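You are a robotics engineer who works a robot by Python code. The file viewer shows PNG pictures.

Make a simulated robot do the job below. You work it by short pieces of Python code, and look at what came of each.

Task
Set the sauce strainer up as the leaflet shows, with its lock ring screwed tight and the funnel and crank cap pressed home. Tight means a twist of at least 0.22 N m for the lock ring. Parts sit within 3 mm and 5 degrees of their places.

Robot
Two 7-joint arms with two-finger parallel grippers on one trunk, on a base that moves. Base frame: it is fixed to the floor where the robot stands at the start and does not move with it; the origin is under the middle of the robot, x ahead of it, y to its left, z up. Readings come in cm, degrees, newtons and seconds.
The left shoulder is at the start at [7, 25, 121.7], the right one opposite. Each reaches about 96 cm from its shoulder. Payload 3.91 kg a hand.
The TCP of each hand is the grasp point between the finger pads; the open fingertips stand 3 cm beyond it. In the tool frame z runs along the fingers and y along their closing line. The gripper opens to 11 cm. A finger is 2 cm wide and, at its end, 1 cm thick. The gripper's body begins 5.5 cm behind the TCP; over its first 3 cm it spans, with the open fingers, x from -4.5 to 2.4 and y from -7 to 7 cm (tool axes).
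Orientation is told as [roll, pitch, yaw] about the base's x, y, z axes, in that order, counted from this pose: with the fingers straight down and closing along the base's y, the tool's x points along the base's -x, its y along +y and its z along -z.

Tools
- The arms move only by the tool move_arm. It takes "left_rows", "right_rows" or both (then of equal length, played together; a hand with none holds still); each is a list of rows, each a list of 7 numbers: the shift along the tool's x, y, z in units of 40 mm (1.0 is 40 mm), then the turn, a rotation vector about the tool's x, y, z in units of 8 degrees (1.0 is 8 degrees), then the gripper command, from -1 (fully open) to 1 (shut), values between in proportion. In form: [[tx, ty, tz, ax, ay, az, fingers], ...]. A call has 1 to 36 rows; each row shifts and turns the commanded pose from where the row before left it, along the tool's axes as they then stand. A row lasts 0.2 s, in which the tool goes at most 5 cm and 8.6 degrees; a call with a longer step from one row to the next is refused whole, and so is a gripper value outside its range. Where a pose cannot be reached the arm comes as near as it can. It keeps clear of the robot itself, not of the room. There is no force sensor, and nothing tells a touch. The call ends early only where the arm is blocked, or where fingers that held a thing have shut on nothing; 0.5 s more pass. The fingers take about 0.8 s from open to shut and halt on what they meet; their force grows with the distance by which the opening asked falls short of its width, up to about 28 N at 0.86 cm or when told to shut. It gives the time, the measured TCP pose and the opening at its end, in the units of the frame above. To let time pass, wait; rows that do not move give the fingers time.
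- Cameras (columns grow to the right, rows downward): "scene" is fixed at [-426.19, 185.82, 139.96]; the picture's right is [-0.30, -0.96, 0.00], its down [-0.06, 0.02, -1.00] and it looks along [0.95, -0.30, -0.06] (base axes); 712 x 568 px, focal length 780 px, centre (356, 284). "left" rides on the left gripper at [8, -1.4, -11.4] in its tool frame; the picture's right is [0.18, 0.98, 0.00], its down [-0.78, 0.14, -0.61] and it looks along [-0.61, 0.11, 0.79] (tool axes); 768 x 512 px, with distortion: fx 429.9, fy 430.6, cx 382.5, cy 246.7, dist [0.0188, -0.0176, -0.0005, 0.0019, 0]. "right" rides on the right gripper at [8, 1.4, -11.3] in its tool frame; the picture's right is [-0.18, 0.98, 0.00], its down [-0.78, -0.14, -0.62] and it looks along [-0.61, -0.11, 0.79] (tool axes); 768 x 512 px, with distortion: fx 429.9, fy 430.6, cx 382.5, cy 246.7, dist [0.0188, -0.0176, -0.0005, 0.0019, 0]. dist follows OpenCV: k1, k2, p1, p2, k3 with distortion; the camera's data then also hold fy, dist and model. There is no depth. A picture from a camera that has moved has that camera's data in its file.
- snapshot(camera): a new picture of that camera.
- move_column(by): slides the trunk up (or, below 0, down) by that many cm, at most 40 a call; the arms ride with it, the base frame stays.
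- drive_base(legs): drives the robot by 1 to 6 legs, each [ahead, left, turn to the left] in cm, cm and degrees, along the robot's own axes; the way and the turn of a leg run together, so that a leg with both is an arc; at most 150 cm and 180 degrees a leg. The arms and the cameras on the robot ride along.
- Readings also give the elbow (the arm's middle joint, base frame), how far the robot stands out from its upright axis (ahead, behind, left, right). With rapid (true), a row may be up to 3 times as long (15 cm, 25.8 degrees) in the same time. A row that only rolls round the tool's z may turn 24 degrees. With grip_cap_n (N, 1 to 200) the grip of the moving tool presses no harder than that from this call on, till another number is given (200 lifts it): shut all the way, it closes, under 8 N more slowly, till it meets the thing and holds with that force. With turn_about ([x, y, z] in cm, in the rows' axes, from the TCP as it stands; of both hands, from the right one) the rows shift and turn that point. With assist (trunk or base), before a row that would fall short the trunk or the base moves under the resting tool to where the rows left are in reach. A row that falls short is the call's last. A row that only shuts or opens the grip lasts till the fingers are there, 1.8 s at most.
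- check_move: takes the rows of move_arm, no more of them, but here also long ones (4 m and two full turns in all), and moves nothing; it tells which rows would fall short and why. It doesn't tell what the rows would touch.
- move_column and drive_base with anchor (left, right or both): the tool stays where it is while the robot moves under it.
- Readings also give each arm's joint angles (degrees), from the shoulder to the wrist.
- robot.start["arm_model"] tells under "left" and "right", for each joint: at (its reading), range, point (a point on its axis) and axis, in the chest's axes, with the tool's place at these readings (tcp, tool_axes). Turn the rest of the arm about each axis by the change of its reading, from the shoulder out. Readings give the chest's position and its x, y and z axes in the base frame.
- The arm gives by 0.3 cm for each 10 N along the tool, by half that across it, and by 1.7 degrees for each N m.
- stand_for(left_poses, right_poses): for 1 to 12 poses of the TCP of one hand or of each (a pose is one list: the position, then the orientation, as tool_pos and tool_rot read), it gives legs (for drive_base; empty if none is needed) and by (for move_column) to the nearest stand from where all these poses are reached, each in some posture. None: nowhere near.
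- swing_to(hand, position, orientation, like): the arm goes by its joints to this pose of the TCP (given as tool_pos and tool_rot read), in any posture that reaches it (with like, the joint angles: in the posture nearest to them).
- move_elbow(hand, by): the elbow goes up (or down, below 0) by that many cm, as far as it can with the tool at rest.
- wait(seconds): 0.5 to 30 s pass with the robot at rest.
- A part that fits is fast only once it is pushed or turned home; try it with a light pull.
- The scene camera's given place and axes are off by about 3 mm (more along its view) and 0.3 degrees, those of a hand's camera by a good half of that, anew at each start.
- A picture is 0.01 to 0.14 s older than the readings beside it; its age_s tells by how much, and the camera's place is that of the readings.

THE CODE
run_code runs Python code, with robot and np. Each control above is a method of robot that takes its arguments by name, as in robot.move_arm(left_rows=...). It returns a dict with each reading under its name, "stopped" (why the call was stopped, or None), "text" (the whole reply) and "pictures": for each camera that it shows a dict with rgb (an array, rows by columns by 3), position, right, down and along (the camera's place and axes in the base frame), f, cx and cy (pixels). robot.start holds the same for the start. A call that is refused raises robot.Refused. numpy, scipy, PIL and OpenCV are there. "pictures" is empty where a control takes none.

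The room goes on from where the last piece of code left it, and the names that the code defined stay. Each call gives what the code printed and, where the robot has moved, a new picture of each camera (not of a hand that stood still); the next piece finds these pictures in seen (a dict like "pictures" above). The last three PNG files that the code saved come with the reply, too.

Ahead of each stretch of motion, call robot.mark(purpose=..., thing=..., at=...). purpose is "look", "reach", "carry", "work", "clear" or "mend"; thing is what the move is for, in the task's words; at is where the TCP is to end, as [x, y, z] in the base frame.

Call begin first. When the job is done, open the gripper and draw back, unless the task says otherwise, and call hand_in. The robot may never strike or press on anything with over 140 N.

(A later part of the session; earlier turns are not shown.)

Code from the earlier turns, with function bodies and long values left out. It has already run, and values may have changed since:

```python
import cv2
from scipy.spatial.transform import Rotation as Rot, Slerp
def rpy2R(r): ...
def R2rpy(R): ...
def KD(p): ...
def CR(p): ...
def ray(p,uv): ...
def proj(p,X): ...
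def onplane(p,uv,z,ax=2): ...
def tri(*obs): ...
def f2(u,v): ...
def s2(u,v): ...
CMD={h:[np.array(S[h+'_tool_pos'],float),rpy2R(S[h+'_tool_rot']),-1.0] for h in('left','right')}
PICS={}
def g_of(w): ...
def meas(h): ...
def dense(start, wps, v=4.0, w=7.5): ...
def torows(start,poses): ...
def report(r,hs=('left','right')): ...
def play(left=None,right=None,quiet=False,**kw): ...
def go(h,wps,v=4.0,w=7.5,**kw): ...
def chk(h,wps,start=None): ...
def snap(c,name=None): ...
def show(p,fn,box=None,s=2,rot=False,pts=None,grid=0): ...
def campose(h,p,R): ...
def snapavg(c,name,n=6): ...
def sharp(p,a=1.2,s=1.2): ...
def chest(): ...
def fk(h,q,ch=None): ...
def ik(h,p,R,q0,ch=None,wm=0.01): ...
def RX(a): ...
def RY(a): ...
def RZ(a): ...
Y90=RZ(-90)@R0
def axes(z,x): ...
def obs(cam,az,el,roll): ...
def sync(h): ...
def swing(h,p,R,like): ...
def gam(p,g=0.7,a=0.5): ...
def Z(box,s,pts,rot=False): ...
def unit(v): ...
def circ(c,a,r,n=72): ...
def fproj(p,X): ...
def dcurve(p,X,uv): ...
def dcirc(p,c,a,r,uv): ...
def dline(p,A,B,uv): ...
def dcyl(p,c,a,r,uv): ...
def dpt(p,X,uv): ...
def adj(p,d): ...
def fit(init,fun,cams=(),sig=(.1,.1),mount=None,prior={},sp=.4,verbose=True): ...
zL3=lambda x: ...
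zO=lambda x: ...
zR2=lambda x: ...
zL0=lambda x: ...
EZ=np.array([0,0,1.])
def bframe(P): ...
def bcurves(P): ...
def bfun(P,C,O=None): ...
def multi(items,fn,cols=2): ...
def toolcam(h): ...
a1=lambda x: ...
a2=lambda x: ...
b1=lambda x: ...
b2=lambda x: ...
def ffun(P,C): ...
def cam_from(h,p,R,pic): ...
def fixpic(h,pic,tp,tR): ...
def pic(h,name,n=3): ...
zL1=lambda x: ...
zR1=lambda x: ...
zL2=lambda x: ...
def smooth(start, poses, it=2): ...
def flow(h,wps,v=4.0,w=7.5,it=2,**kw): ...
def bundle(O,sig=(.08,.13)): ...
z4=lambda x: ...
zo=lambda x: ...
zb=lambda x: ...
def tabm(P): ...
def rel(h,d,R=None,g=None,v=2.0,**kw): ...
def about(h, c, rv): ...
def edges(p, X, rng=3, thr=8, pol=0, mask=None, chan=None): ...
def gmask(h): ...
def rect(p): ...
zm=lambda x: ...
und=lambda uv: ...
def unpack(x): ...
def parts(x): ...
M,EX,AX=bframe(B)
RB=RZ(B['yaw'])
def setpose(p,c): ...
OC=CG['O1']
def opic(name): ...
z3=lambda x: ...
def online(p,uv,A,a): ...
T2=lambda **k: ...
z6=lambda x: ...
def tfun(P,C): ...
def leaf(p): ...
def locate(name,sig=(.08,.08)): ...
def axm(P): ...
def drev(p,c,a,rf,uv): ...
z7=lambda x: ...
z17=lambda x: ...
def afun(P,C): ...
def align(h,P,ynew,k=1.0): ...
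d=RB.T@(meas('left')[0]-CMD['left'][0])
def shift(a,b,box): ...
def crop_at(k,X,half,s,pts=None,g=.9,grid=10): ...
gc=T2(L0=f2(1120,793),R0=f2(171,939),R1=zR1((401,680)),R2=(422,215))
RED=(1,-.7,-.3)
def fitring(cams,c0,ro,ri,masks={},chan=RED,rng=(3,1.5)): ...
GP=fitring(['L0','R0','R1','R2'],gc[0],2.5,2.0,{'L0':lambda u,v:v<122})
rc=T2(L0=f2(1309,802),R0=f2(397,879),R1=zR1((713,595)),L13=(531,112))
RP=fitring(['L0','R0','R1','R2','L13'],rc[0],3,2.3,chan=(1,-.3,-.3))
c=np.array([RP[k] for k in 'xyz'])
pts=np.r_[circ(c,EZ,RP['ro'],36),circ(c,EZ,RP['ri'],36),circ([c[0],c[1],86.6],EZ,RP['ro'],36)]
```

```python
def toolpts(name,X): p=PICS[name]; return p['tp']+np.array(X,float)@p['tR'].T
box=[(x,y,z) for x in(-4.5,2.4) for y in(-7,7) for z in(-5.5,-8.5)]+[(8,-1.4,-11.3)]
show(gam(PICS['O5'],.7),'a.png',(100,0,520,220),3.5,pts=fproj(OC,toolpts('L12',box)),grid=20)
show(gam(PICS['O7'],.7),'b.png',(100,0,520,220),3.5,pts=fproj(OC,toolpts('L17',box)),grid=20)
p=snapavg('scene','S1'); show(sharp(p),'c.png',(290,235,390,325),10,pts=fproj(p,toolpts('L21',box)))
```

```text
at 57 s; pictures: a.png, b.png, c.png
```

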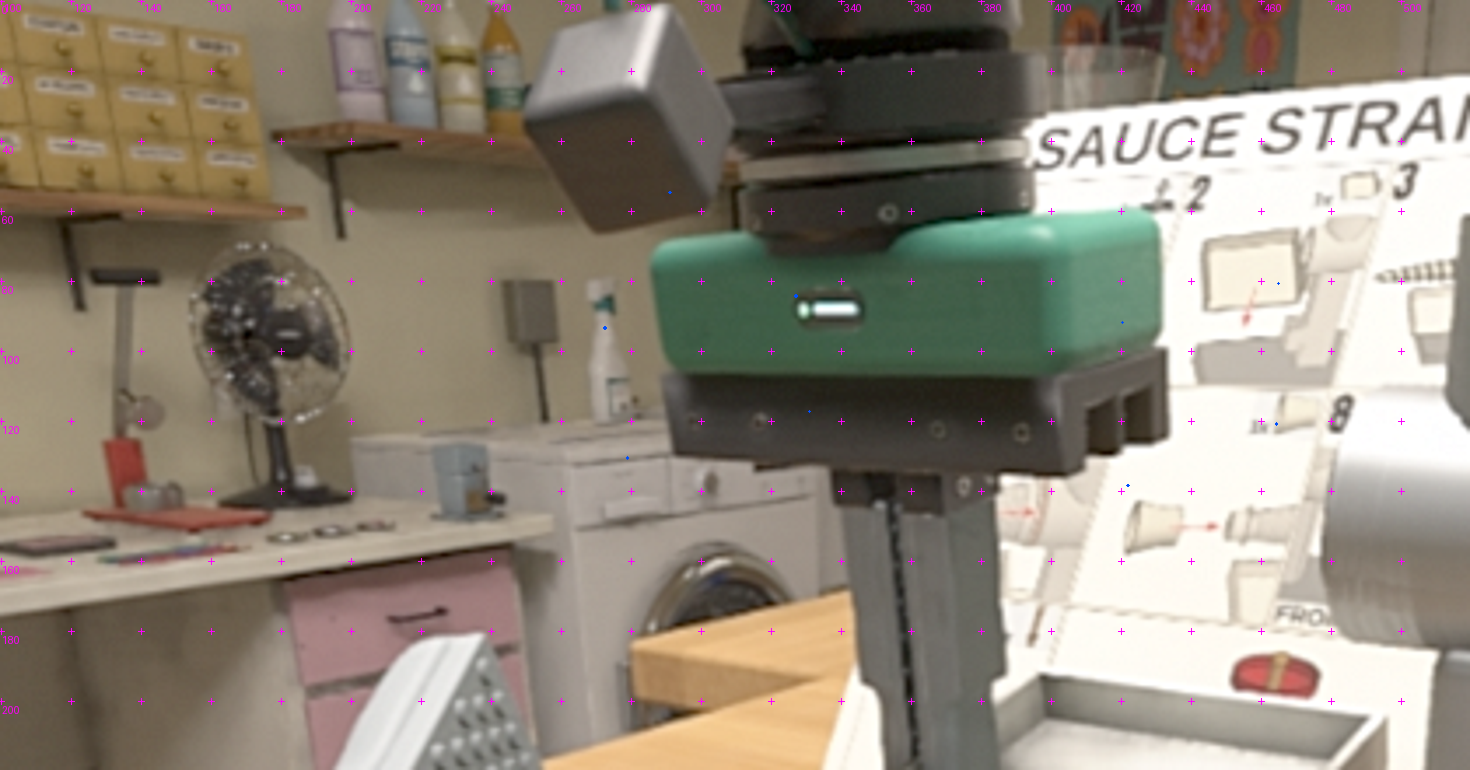

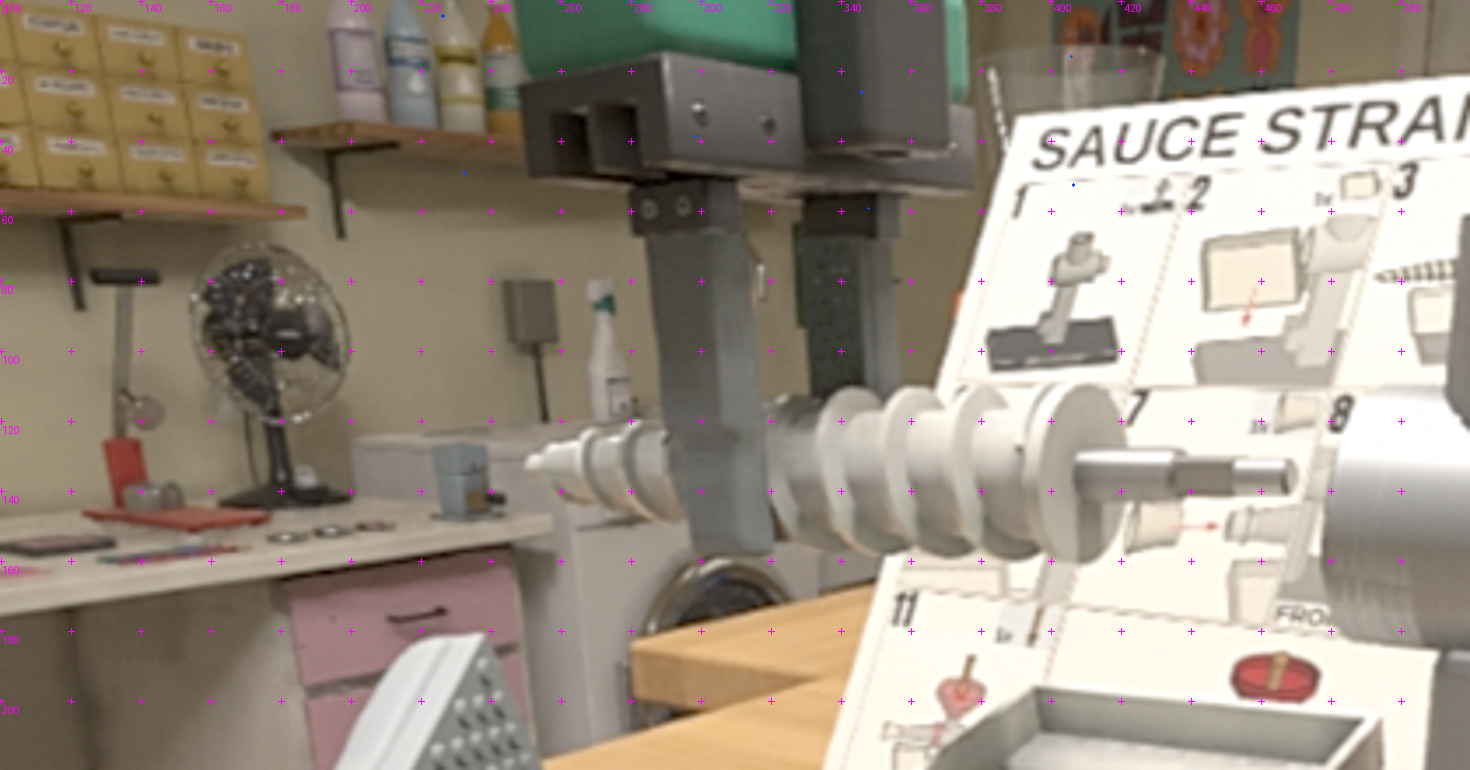

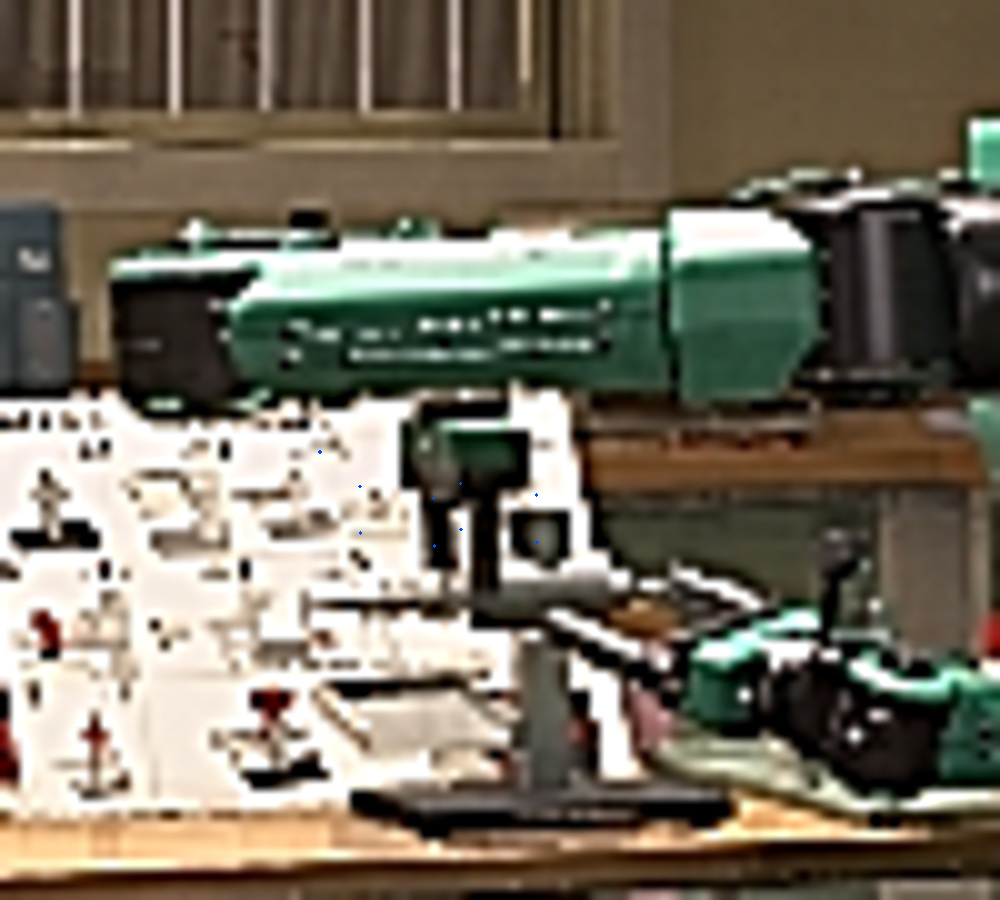

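```python
Rg=RZ(-38)@RX(45)@Y90; gt=np.array([-.58,0,2.58]); gcen=np.array([57.0,22.97,87.42])
pg=gcen-Rg@gt; pre=pg+EZ*5.5-Rg[:,2]*2
Rm=Rot.from_matrix([CMD['left'][1],Rg]); sl=Slerp([0,1],Rm)
wps=[(CMD['left'][0]+EZ*4+AX*.5,None,None,3),((52.5,53,112),None,None),((53,38,113),sl(.35).as_matrix(),g_of(8)),((55,24,104),sl(.8).as_matrix(),None),(pre,Rg,None)]
r=chk('left',wps+[(pg,None,None)])
if 'every row is in reach' in r:
    robot.mark(purpose='reach',thing='gasket',at=pg.tolist())
    r=flow('left',wps); print(r['left_elbow'],r['chest position'])
    p=pic('left','L22'); c=np.array([GP[k] for k in 'xyz'])
    multi([crop_at('L22',c,80,6,np.r_[circ(c,EZ,GP['ro'],36),circ(c,EZ,GP['ri'],36)])],'a.png',1)
```

```text
every row is in reach
t 60.3 stopped None
left [55.33 20.94 96.46] [   0.3   45.  -127.7] open 8.05 err [ 0.07  0.2  -0.11] [-0.13 -0.17  0.09] q [100.5, 5.6, -118.7, 102.9, 70.5, -99.5, -30.0]
[46.7, 42.72, 127.99] [0.34, 15.61, 121.6]
L22 (285, 125, 445, 285)
at 60 s; pictures: scene, left, a.png
```

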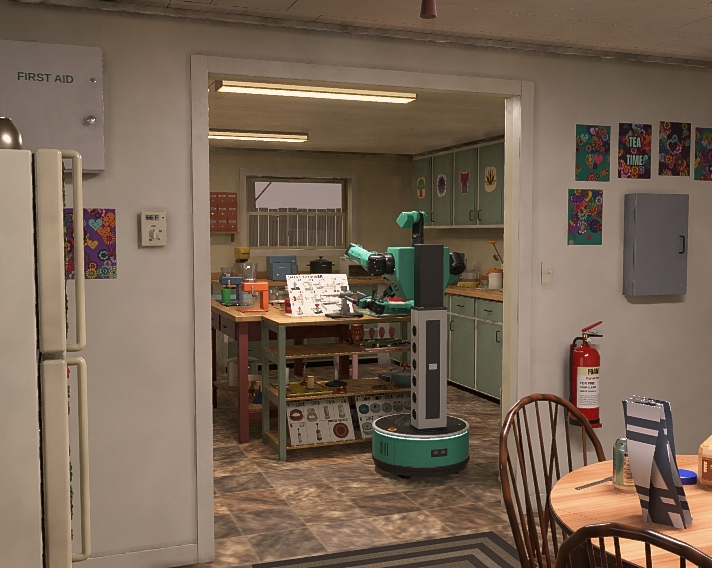

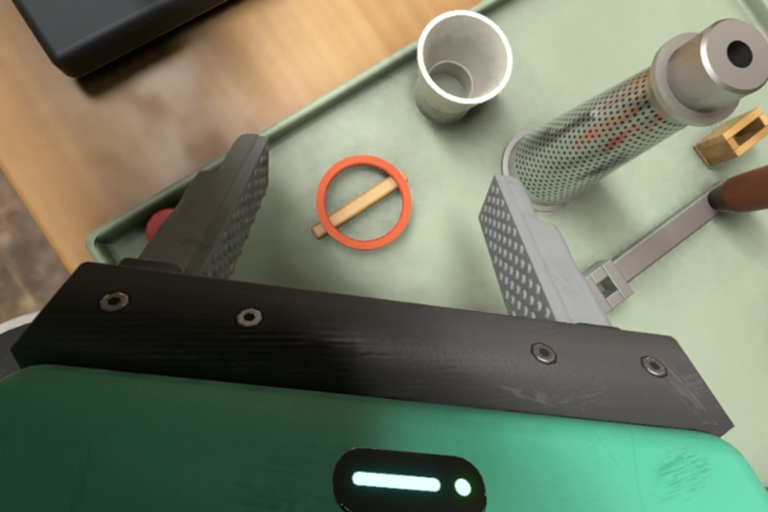

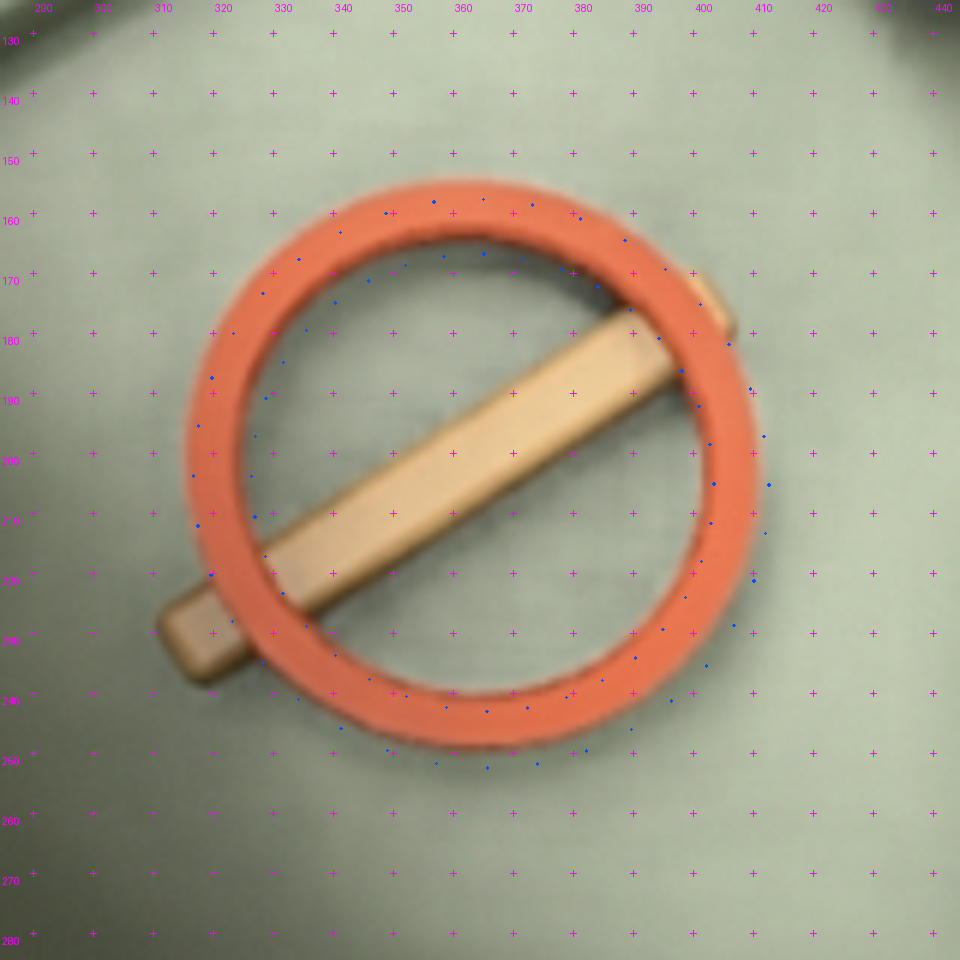

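```python
def ring1(p,c0,a0,ro,ri,mask=None,chan=RED,rng=(6,2),tilt=0.3,fixr=True,which=('ro','ri'),verbose=True,depth=None):
    e1=unit(np.cross(a0,[1,0,0] if abs(a0[0])<.9 else [0,1,0])); e2=np.cross(a0,e1)
    P=dict(x=c0[0],y=c0[1],z=c0[2],ro=ro,ri=ri,t1=0,t2=0); P0=dict(P)
    g=lambda P:(np.array([P['x'],P['y'],P['z']]),unit(a0+np.radians(P['t1'])*e1+np.radians(P['t2'])*e2))
    for i,rg in enumerate(rng):
        c,a=g(P); O=[(r,edges(p,circ(c,a,P[r],60),rg,5,-1 if r=='ro' else 1,mask,chan)) for r in which]
        P,_=fit(P,lambda P,C:[dcirc(p,*g(P),P[r],E) for r,E in O]+[[P['t1']/tilt*1.5,P['t2']/tilt*1.5,(P['ro']+P['ri']-ro-ri)/.002,(P['ro']-ro)/.05]]+([[(g(P)[0]-c0)@a0/depth*1.5]] if depth else []),verbose=verbose and i==len(rng)-1)
    return (*g(P),np.concatenate([E for _,E in O]))
p=PICS['L22']; c,a,E=ring1(p,np.array([GP[k] for k in 'xyz']),EZ,2.56,2.06,depth=.05)
def tocmd(p,X): return p['cmd'][0]+p['cmd'][1]@p['tR'].T@(X-p['tp'])
gc2=tocmd(p,c); print(c,gc2)
gcen=np.array([gc2[0],gc2[1],87.42+.5*(gc2[2]-87.54)]); pg=gcen-Rg@gt
go('left',[(pg+EZ*2,None,g_of(7),2.5),(pg,None,None,1)],grip_cap_n=12)
p=pic('left','L23'); c,a,E=ring1(p,c,EZ,2.56,2.06); print(p['tR'].T@(c-p['tp']),p['tR'].T@a)
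multi([(gam(p),(250,70,520,320),3.5,E)],'a.png',1)
```

```text
x=57.01±0.00; y=23.15±0.00; z=87.53±0.01; ro=2.56±0.00; ri=2.06±0.00; t1=0.00±0.08; t2=0.01±0.08
rms [0.3, 0.26, 0.04, 0.21]
[57.01 23.15 87.53] [56.87 22.99 87.59]
t 61.6 stopped None
left [55.91 21.82 89.59] [   0.4   44.8 -127.8] open 6.98 err [-0.09 -0.06 -0.09] [-0.33 -0.1  -0.08] q [94.5, 4.6, -123.6, 99.0, 65.4, -95.3, -28.4]
x=56.99±0.00; y=23.07±0.00; z=87.44±0.01; ro=2.56±0.00; ri=2.06±0.00; t1=-0.03±0.08; t2=0.04±0.08
rms [0.38, 0.38, 0.12]
[-0.41  0.08  2.68] [ 0.7   0.   -0.71]
at 62 s; pictures: scene, left, a.png
```

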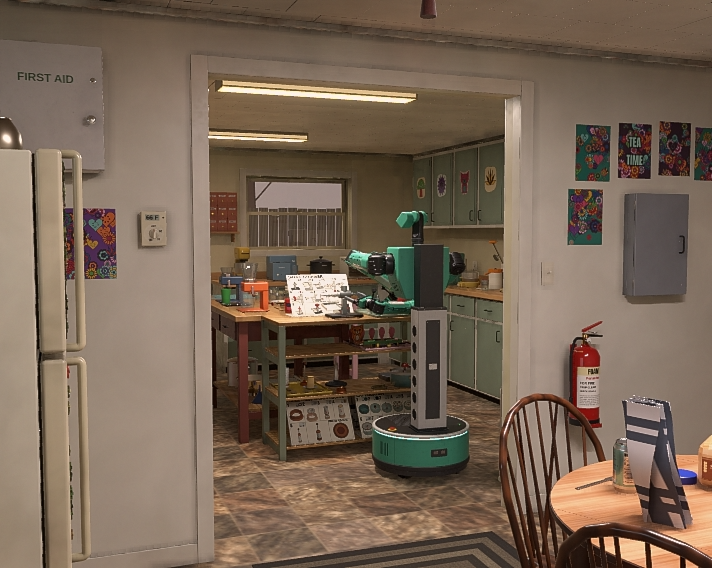

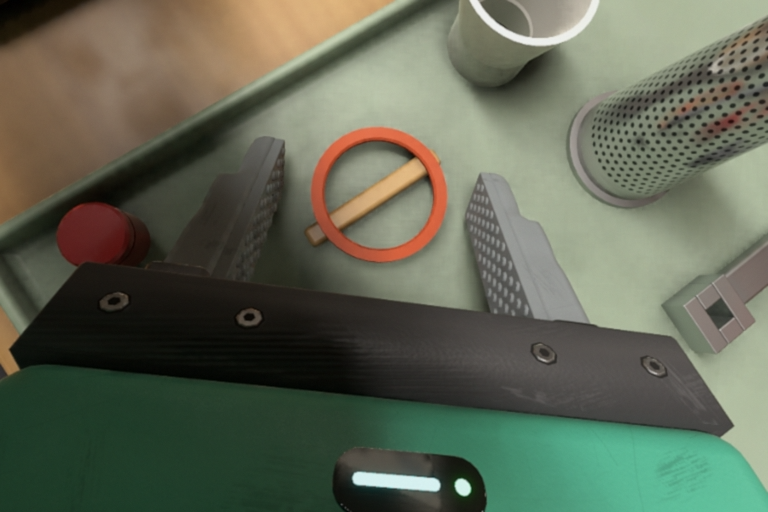

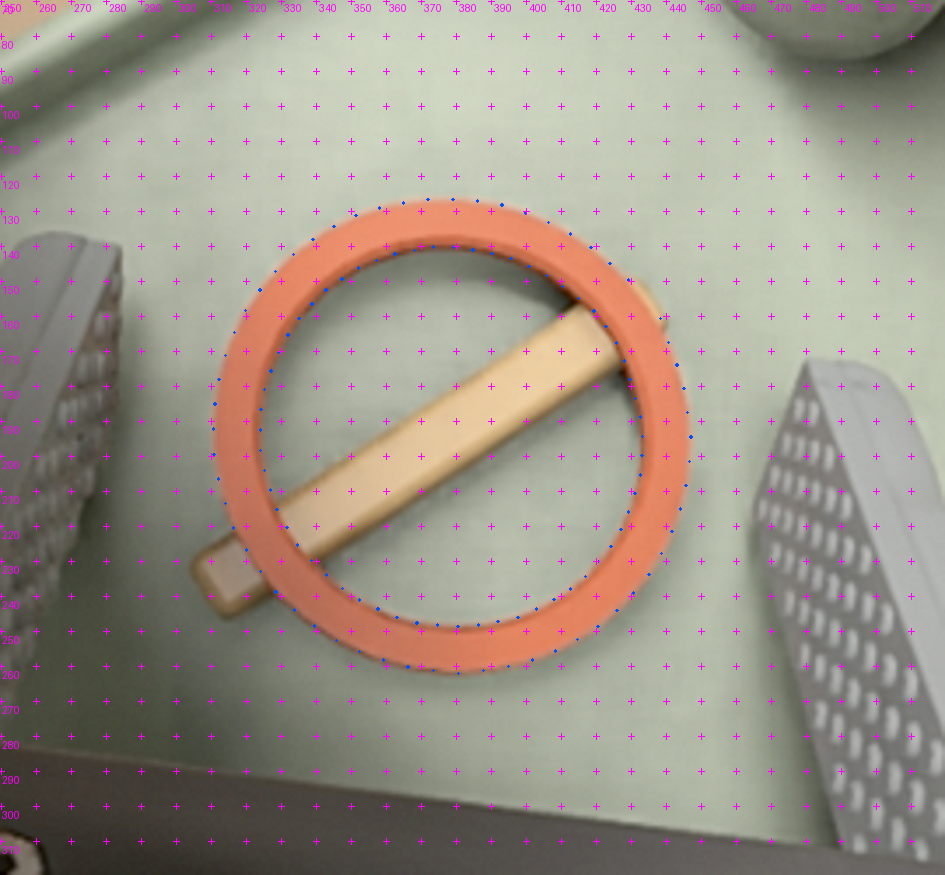

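```python
pg=pg+Rg@np.array([.14,.08,.17])
go('left',[(pg,None,g_of(6)),(None,None,1)],grip_cap_n=12)
pic('left','L24')
robot.mark(purpose='carry',thing='gasket',at=(M+AX*2.7+EZ*1.4).tolist())
go('left',[(pg+EZ*2,None,None,1),(pg+EZ*8,None,None,3)])
p=pic('left','L25'); at=unit([1,0,-1]); c,a,E=ring1(p,p['tp']+p['tR']@np.array([-.55,0,2.5]),p['tR']@at,2.56,2.06,tilt=3); print(p['tR'].T@(c-p['tp']),p['tR'].T@a)
multi([(gam(PICS['L24']),(270,100,490,290),3.5,E,0),(gam(p),(270,100,490,290),3.5,E,0)],'a.png')
```

```text
t 63.1 stopped None
left [56.   22.06 89.65] [   0.    44.9 -128. ] open 5.04 err [-0.2   0.06 -0.01] [-0.08  0.06 -0.  ] q [94.6, 4.8, -123.6, 98.8, 65.4, -95.2, -28.9]
t 64.4 stopped None
left [56.29 21.86 97.56] [  -0.1   44.8 -128.1] open 5.04 err [ 0.09 -0.14 -0.1 ] [-0.11  0.18 -0.03] q [101.9, 7.1, -118.9, 102.9, 71.0, -98.6, -32.1]
x=57.12±0.00; y=23.00±0.00; z=95.36±0.02; ro=2.56±0.00; ri=2.06±0.00; t1=-1.27±0.42; t2=1.03±0.41
rms [0.33, 0.33, 0.41]
[-0.6   0.01  2.54] [ 0.69 -0.   -0.73]
at 64 s; pictures: scene, left, a.png
```

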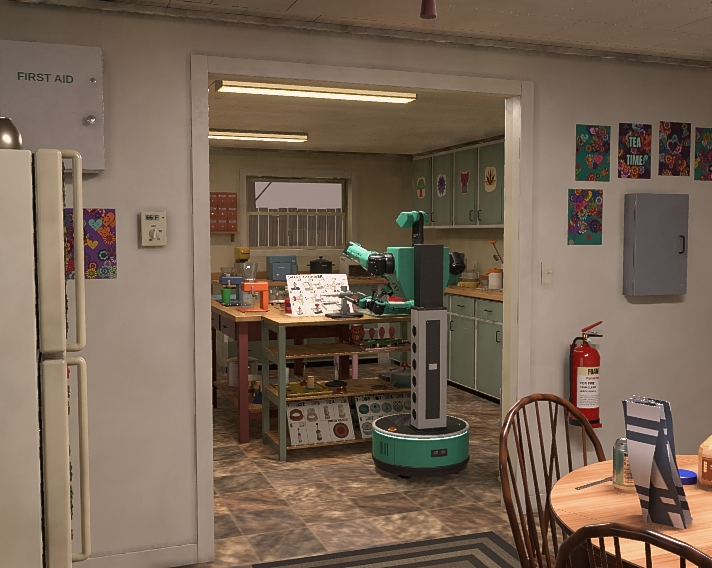

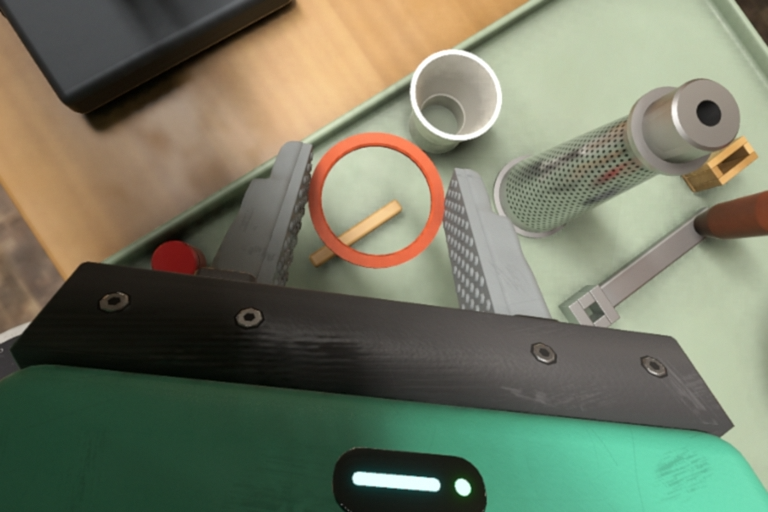

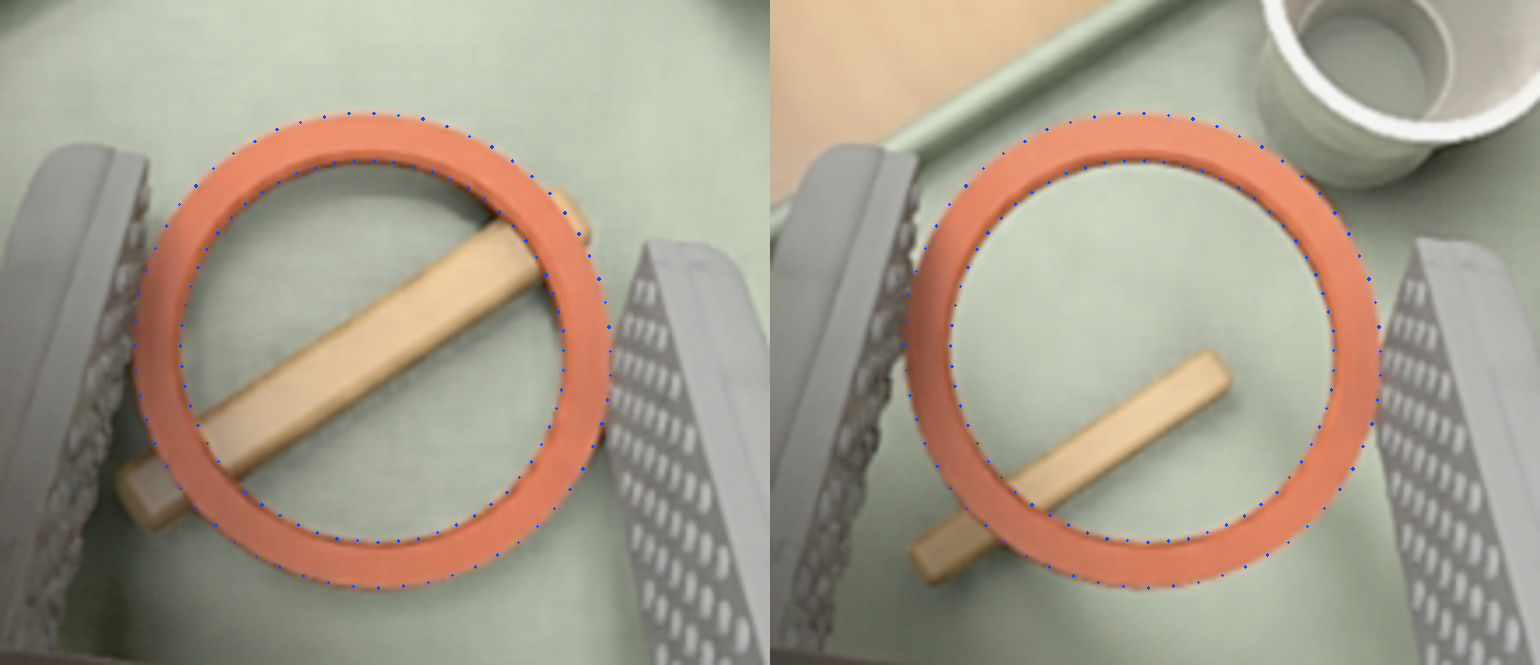

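```python
gt=np.array([-.6,.01,2.54]); RP45=RB@RX(-45)@Y90
def onax(s,t,R): return M+AX*s-R@t
def slp(Ra,Rb,s): return Slerp([0,1],Rot.from_matrix([Ra,Rb]))(s).as_matrix()
R_=CMD['left'][1]
wps=[((55,27,109),slp(R_,RP45,.25),None),((53,40,114),slp(R_,RP45,.5),None),((52,60,113),slp(R_,RP45,.85),None),(onax(16,gt,RP45)+EZ*6,RP45,None),(onax(15.5,gt,RP45),None,None,2),(onax(7.5,gt,RP45),None,None,1.6)]
r=chk('left',wps+[(onax(.5,gt,RP45),None,None)])
if 'every row is in reach' in r:
    r=flow('left',wps,it=1); print(r['left_elbow'])
    pic('left','L26');opic('O12');locate('L26');locate('O12')
    pts=np.r_[circ(M+AX*7.5,AX,2.53,36),circ(M,AX,2.52,36)]
    multi([crop_at('L26',M+AX*5,85,4.5,pts,grid=0),crop_at('O12',M+AX*4,85,4.5,pts,grid=0)],'a.png')
```

```text
every row is in reach
t 70.0 stopped None
left [ 52.18  60.48 102.38] [  0.1 -45.1 -86.2] open 5.04 err [-0.04 -0.05  0.01] [-0.1  -0.08 -0.07] q [93.0, 81.4, -101.6, 94.3, 135.1, -72.0, -84.5]
[14.8, 79.76, 121.68]
L26 51 shift [-0.01 -0.    0.04] [-0.02  0.03  0.02] rms 0.69
O12 75 shift [ 0.01 -0.01  0.  ] [-0.    0.01  0.04] rms 0.36
L26 (285, 126, 455, 296)
O12 (355, 59, 525, 229)
at 70 s; pictures: scene, left, a.png
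```

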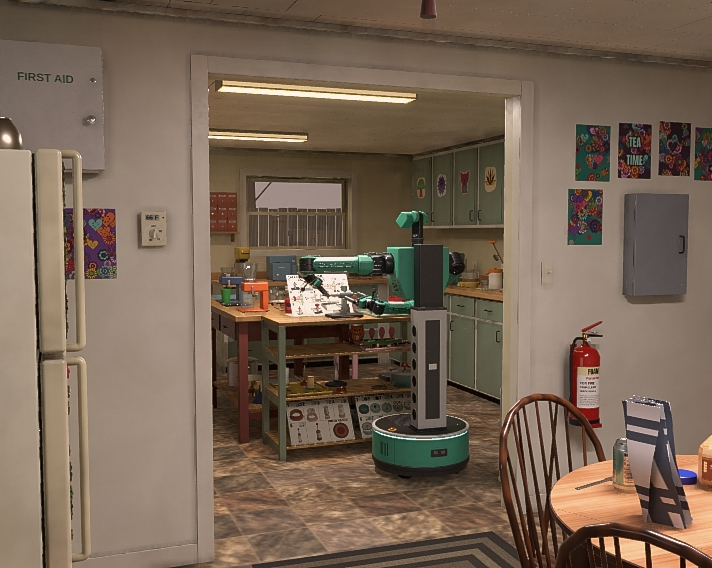

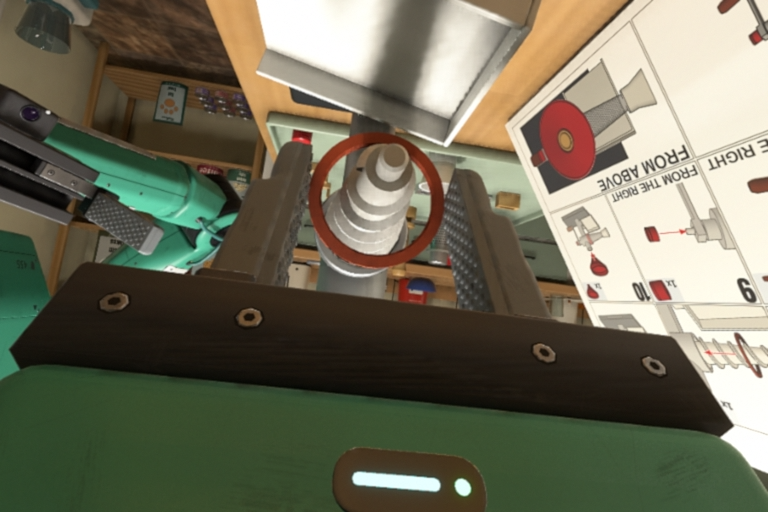

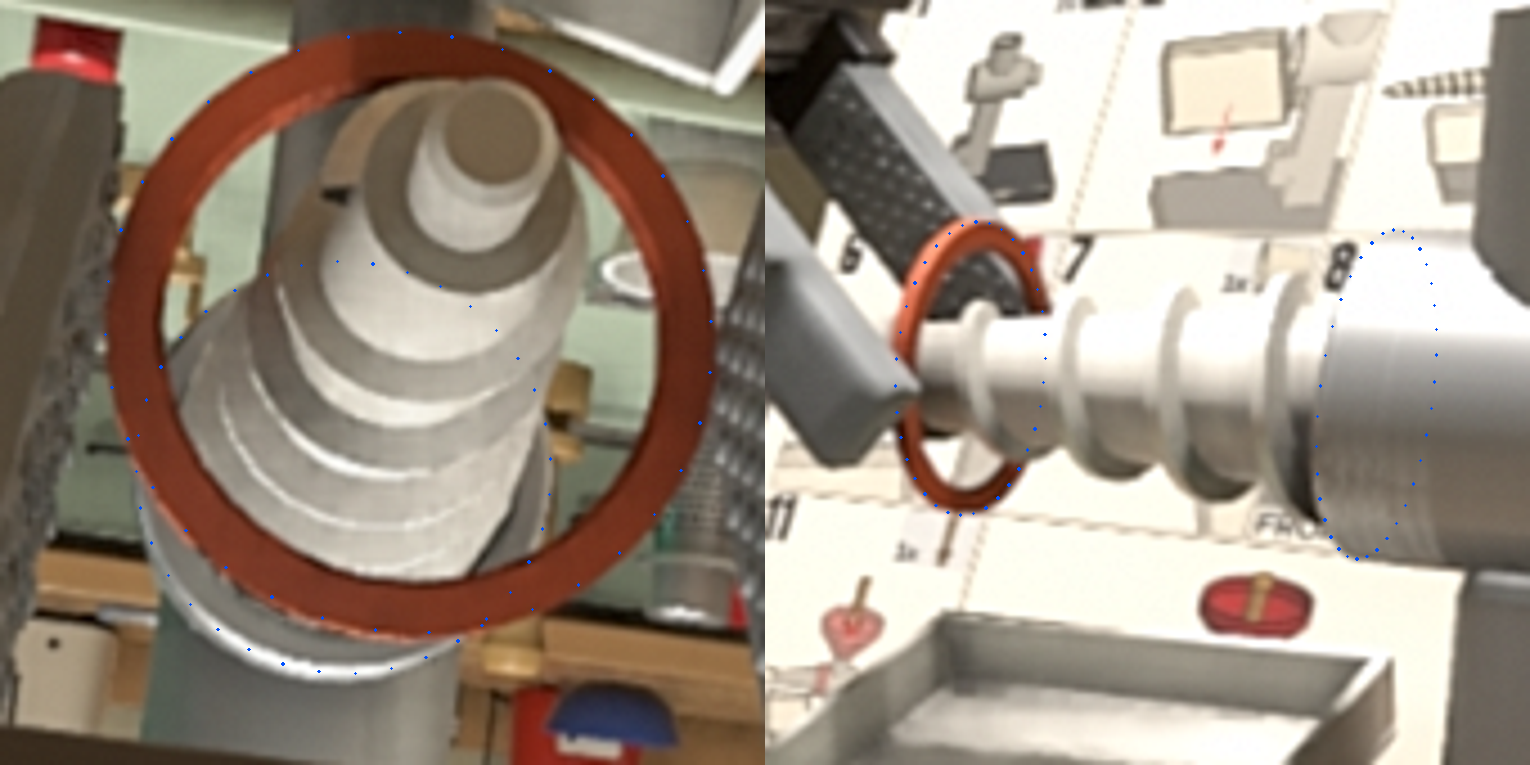

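```python
go('left',[(onax(3,gt,RP45)-EZ*.06,None,None,1.2),(onax(.62,gt,RP45)-EZ*.06,None,None,.6)])
pic('left','L27');opic('O13');locate('L27');locate('O13')
pts=np.r_[circ(M+AX*.62,AX,2.53,36),circ(M,AX,2.52,36)]
multi([crop_at('L27',M,85,4.5,pts,grid=0),crop_at('O13',M,55,7,pts,grid=0)],'a.png')
```

```text
t 72.1 stopped None
left [ 52.68  53.67 102.14] [  0.1 -45.1 -86.2] open 5.04 err [-0.01  0.01 -0.17] [-0.1  -0.08 -0.07] q [91.4, 78.3, -100.1, 101.2, 132.6, -64.9, -76.8]
L27 38 shift [ 0.01 -0.02  0.1 ] [-0.04  0.02  0.05] rms 0.26
O13 68 shift [ 0.01 -0.01 -0.01] [ 0.  0. -0.] rms 0.57
L27 (289, 119, 459, 289)
O13 (436, 92, 546, 202)
at 72 s; pictures: scene, left, a.png
```

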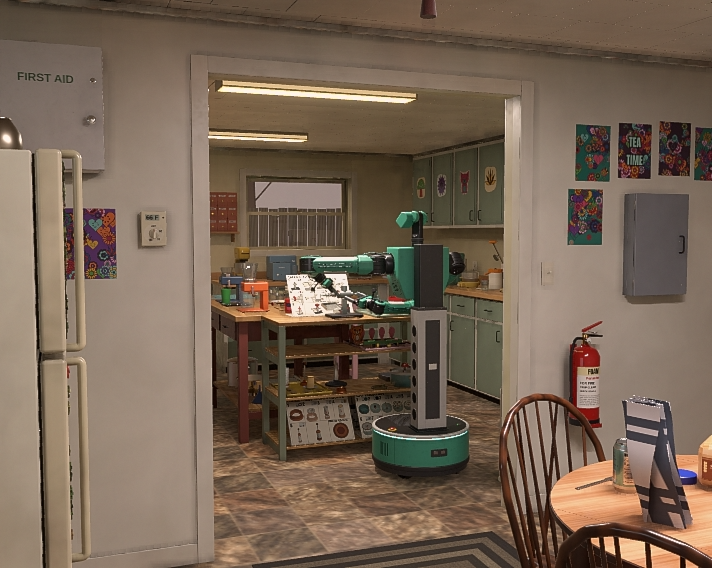

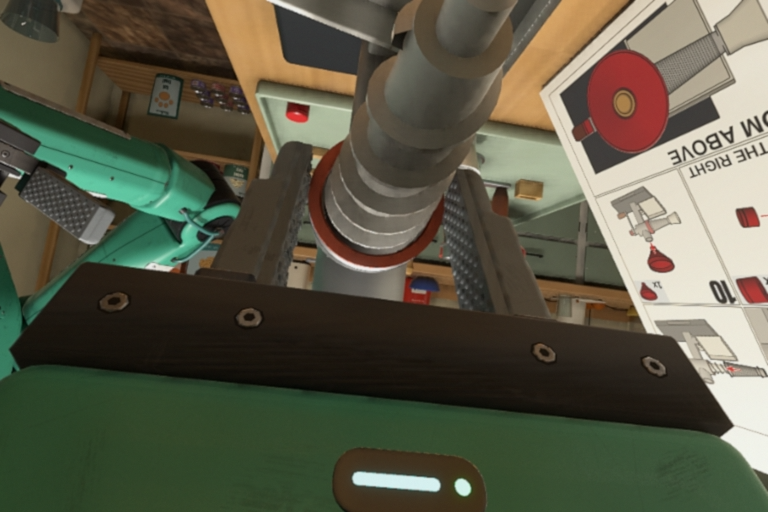

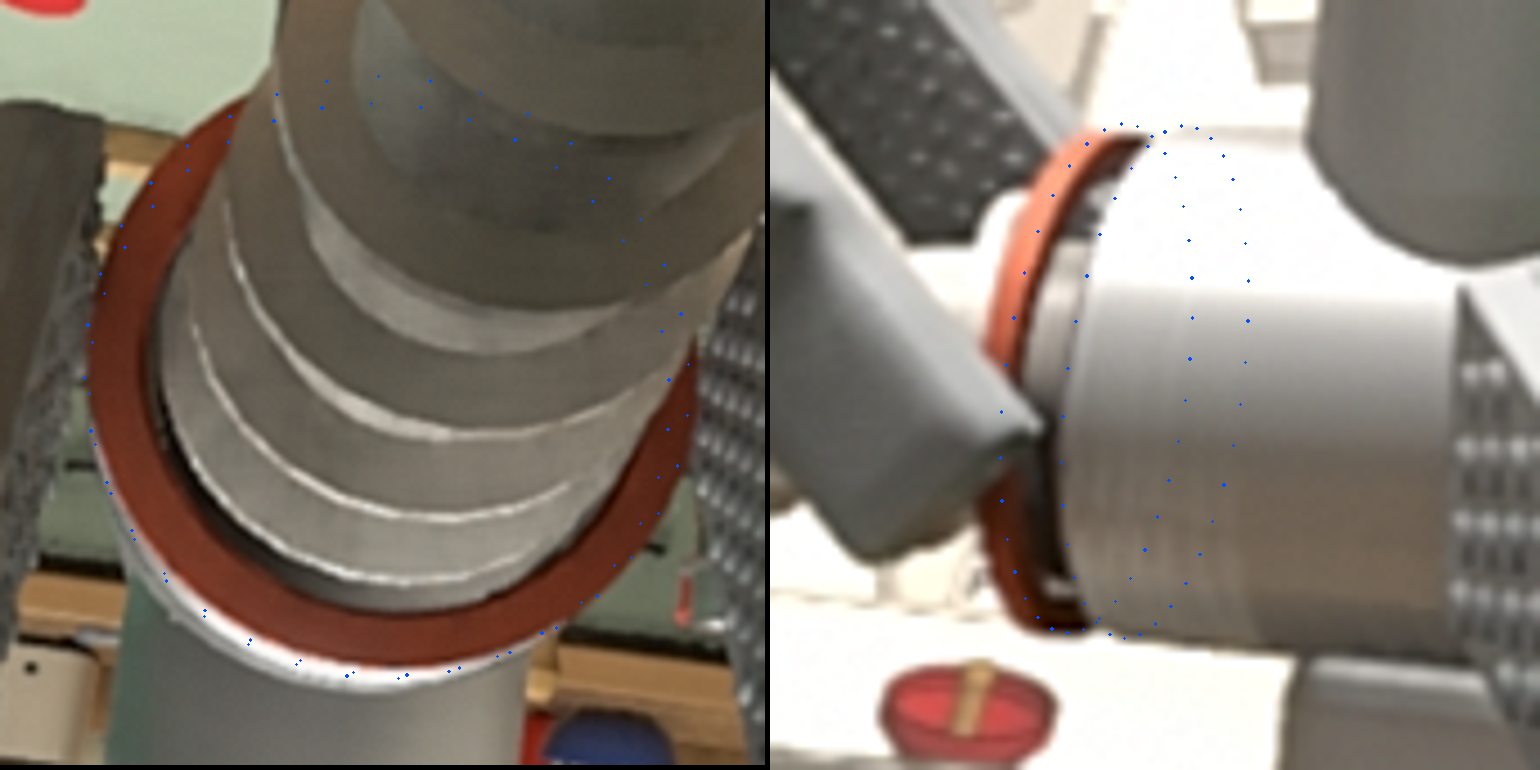

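```python
rel('left',(-.03,-.53,0),v=.27)
pic('left','L28');opic('O14');locate('L28');locate('O14')
pts=circ(M,AX,2.52,36)
multi([crop_at('L28',M,85,4.5,pts,grid=0),crop_at('O14',M,55,7,pts,grid=0)],'a.png')
```

```text
t 73.1 stopped None
left [ 52.64  53.31 102.42] [  0.2 -45.1 -86.1] open 5.04 err [-0.06  0.18  0.11] [-0.09 -0.15  0.1 ] q [91.4, 78.1, -100.0, 101.8, 132.3, -64.3, -76.0]
L28 38 shift [ 0.03  0.01 -0.01] [ 0.01 -0.01  0.08] rms 0.3
O14 67 shift [-0.01  0.01 -0.01] [-0.   -0.01  0.01] rms 0.39
L28 (292, 115, 462, 285)
O14 (437, 92, 547, 202)
at 73 s; pictures: scene, left, a.png
```

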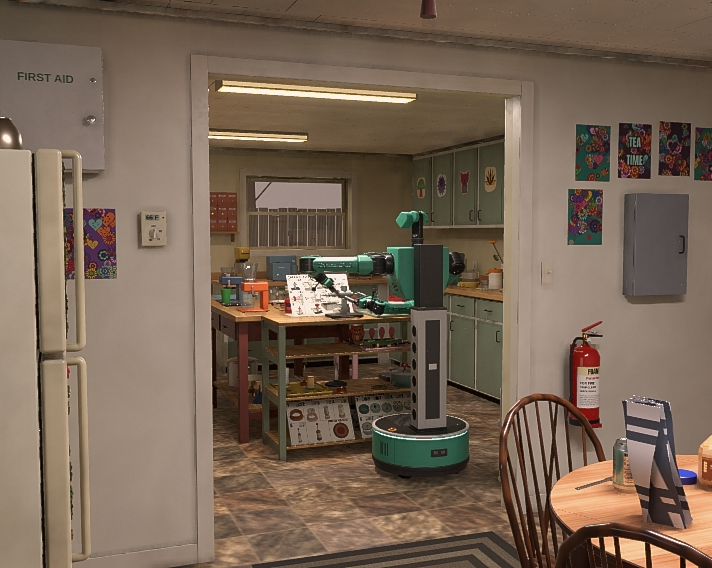

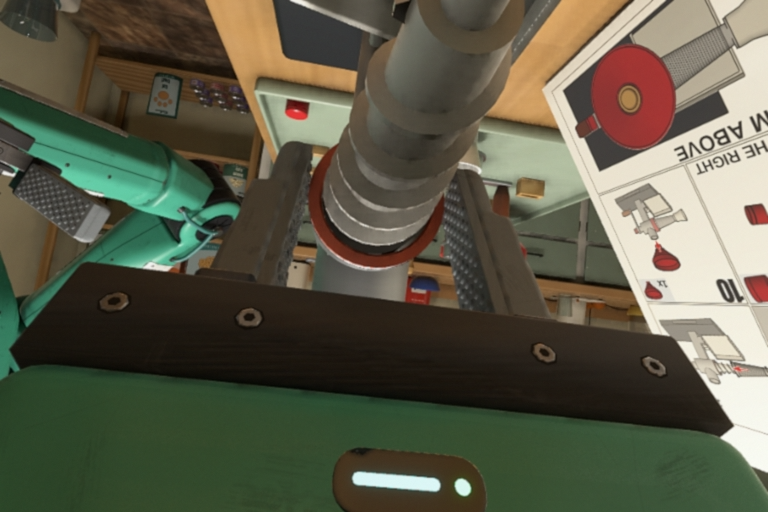

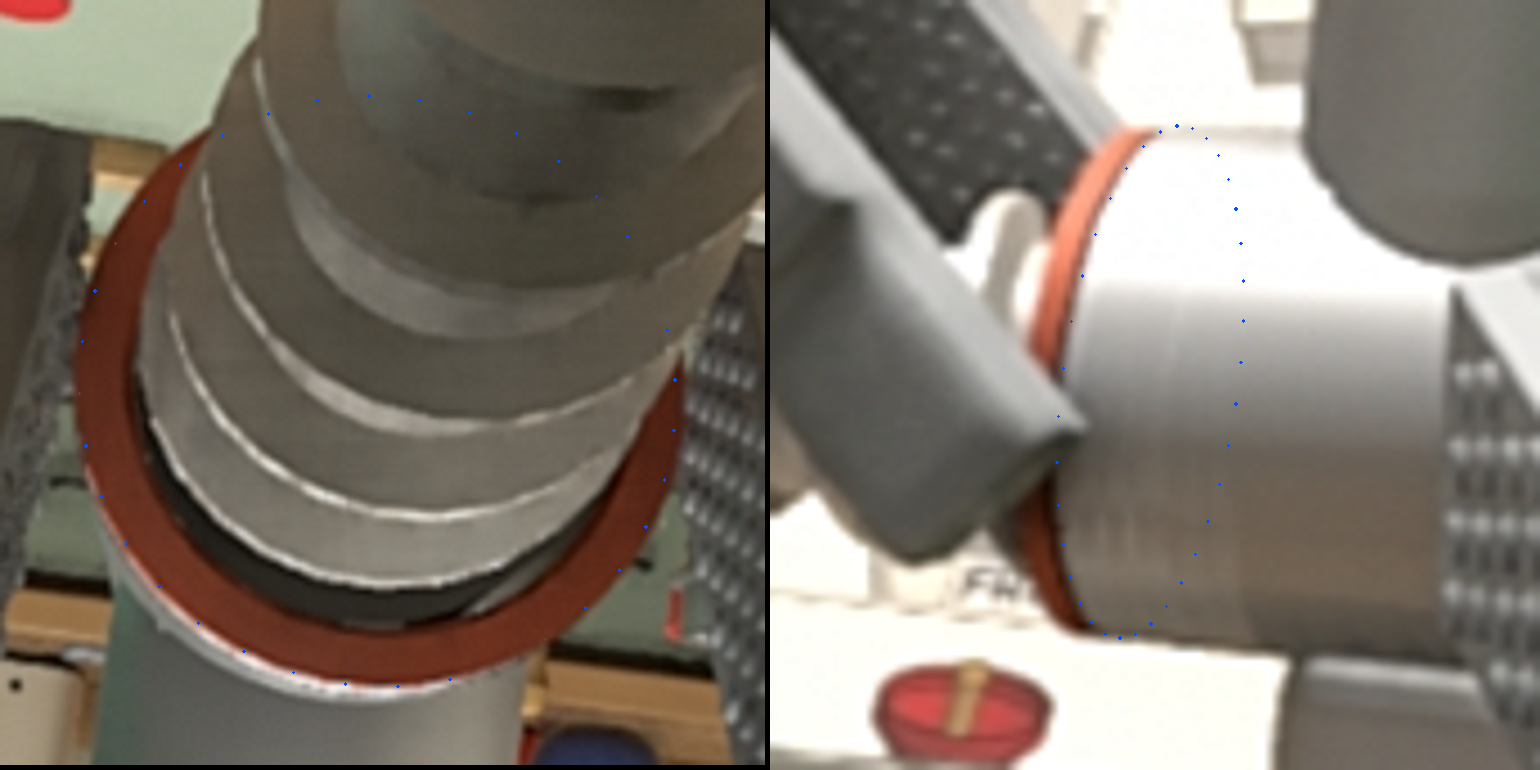

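```python
rel('left',(0,-.1,0),quiet=True)
robot.mark(purpose='clear',thing='gasket',at=(CMD['left'][0]).tolist())
go('left',[(None,None,g_of(5.8)),(None,None,g_of(7.5))])
opic('O15')
multi([crop_at('O15',M,55,7,None,grid=0)],'a.png',1)
multi([(gam(PICS['L22'],1),(480,0,768,230),5)],'b.png',1)
multi([(gam(PICS['L25'],1),(480,60,768,250),3.3),(gam(PICS['L4'],1),(245,40,345,175),4.6)],'c.png',2)
```

```text
t 74.6 stopped None
left [ 52.75  53.06 102.27] [  0.  -45.1 -86.1] open 7.52 err [ 0.05  0.03 -0.04] [-0.1  -0.01 -0.04] q [91.3, 77.9, -99.9, 102.0, 132.2, -64.2, -75.7]
O15 (436, 92, 546, 202)
at 75 s; pictures: scene, left, a.png, b.png, c.png
```

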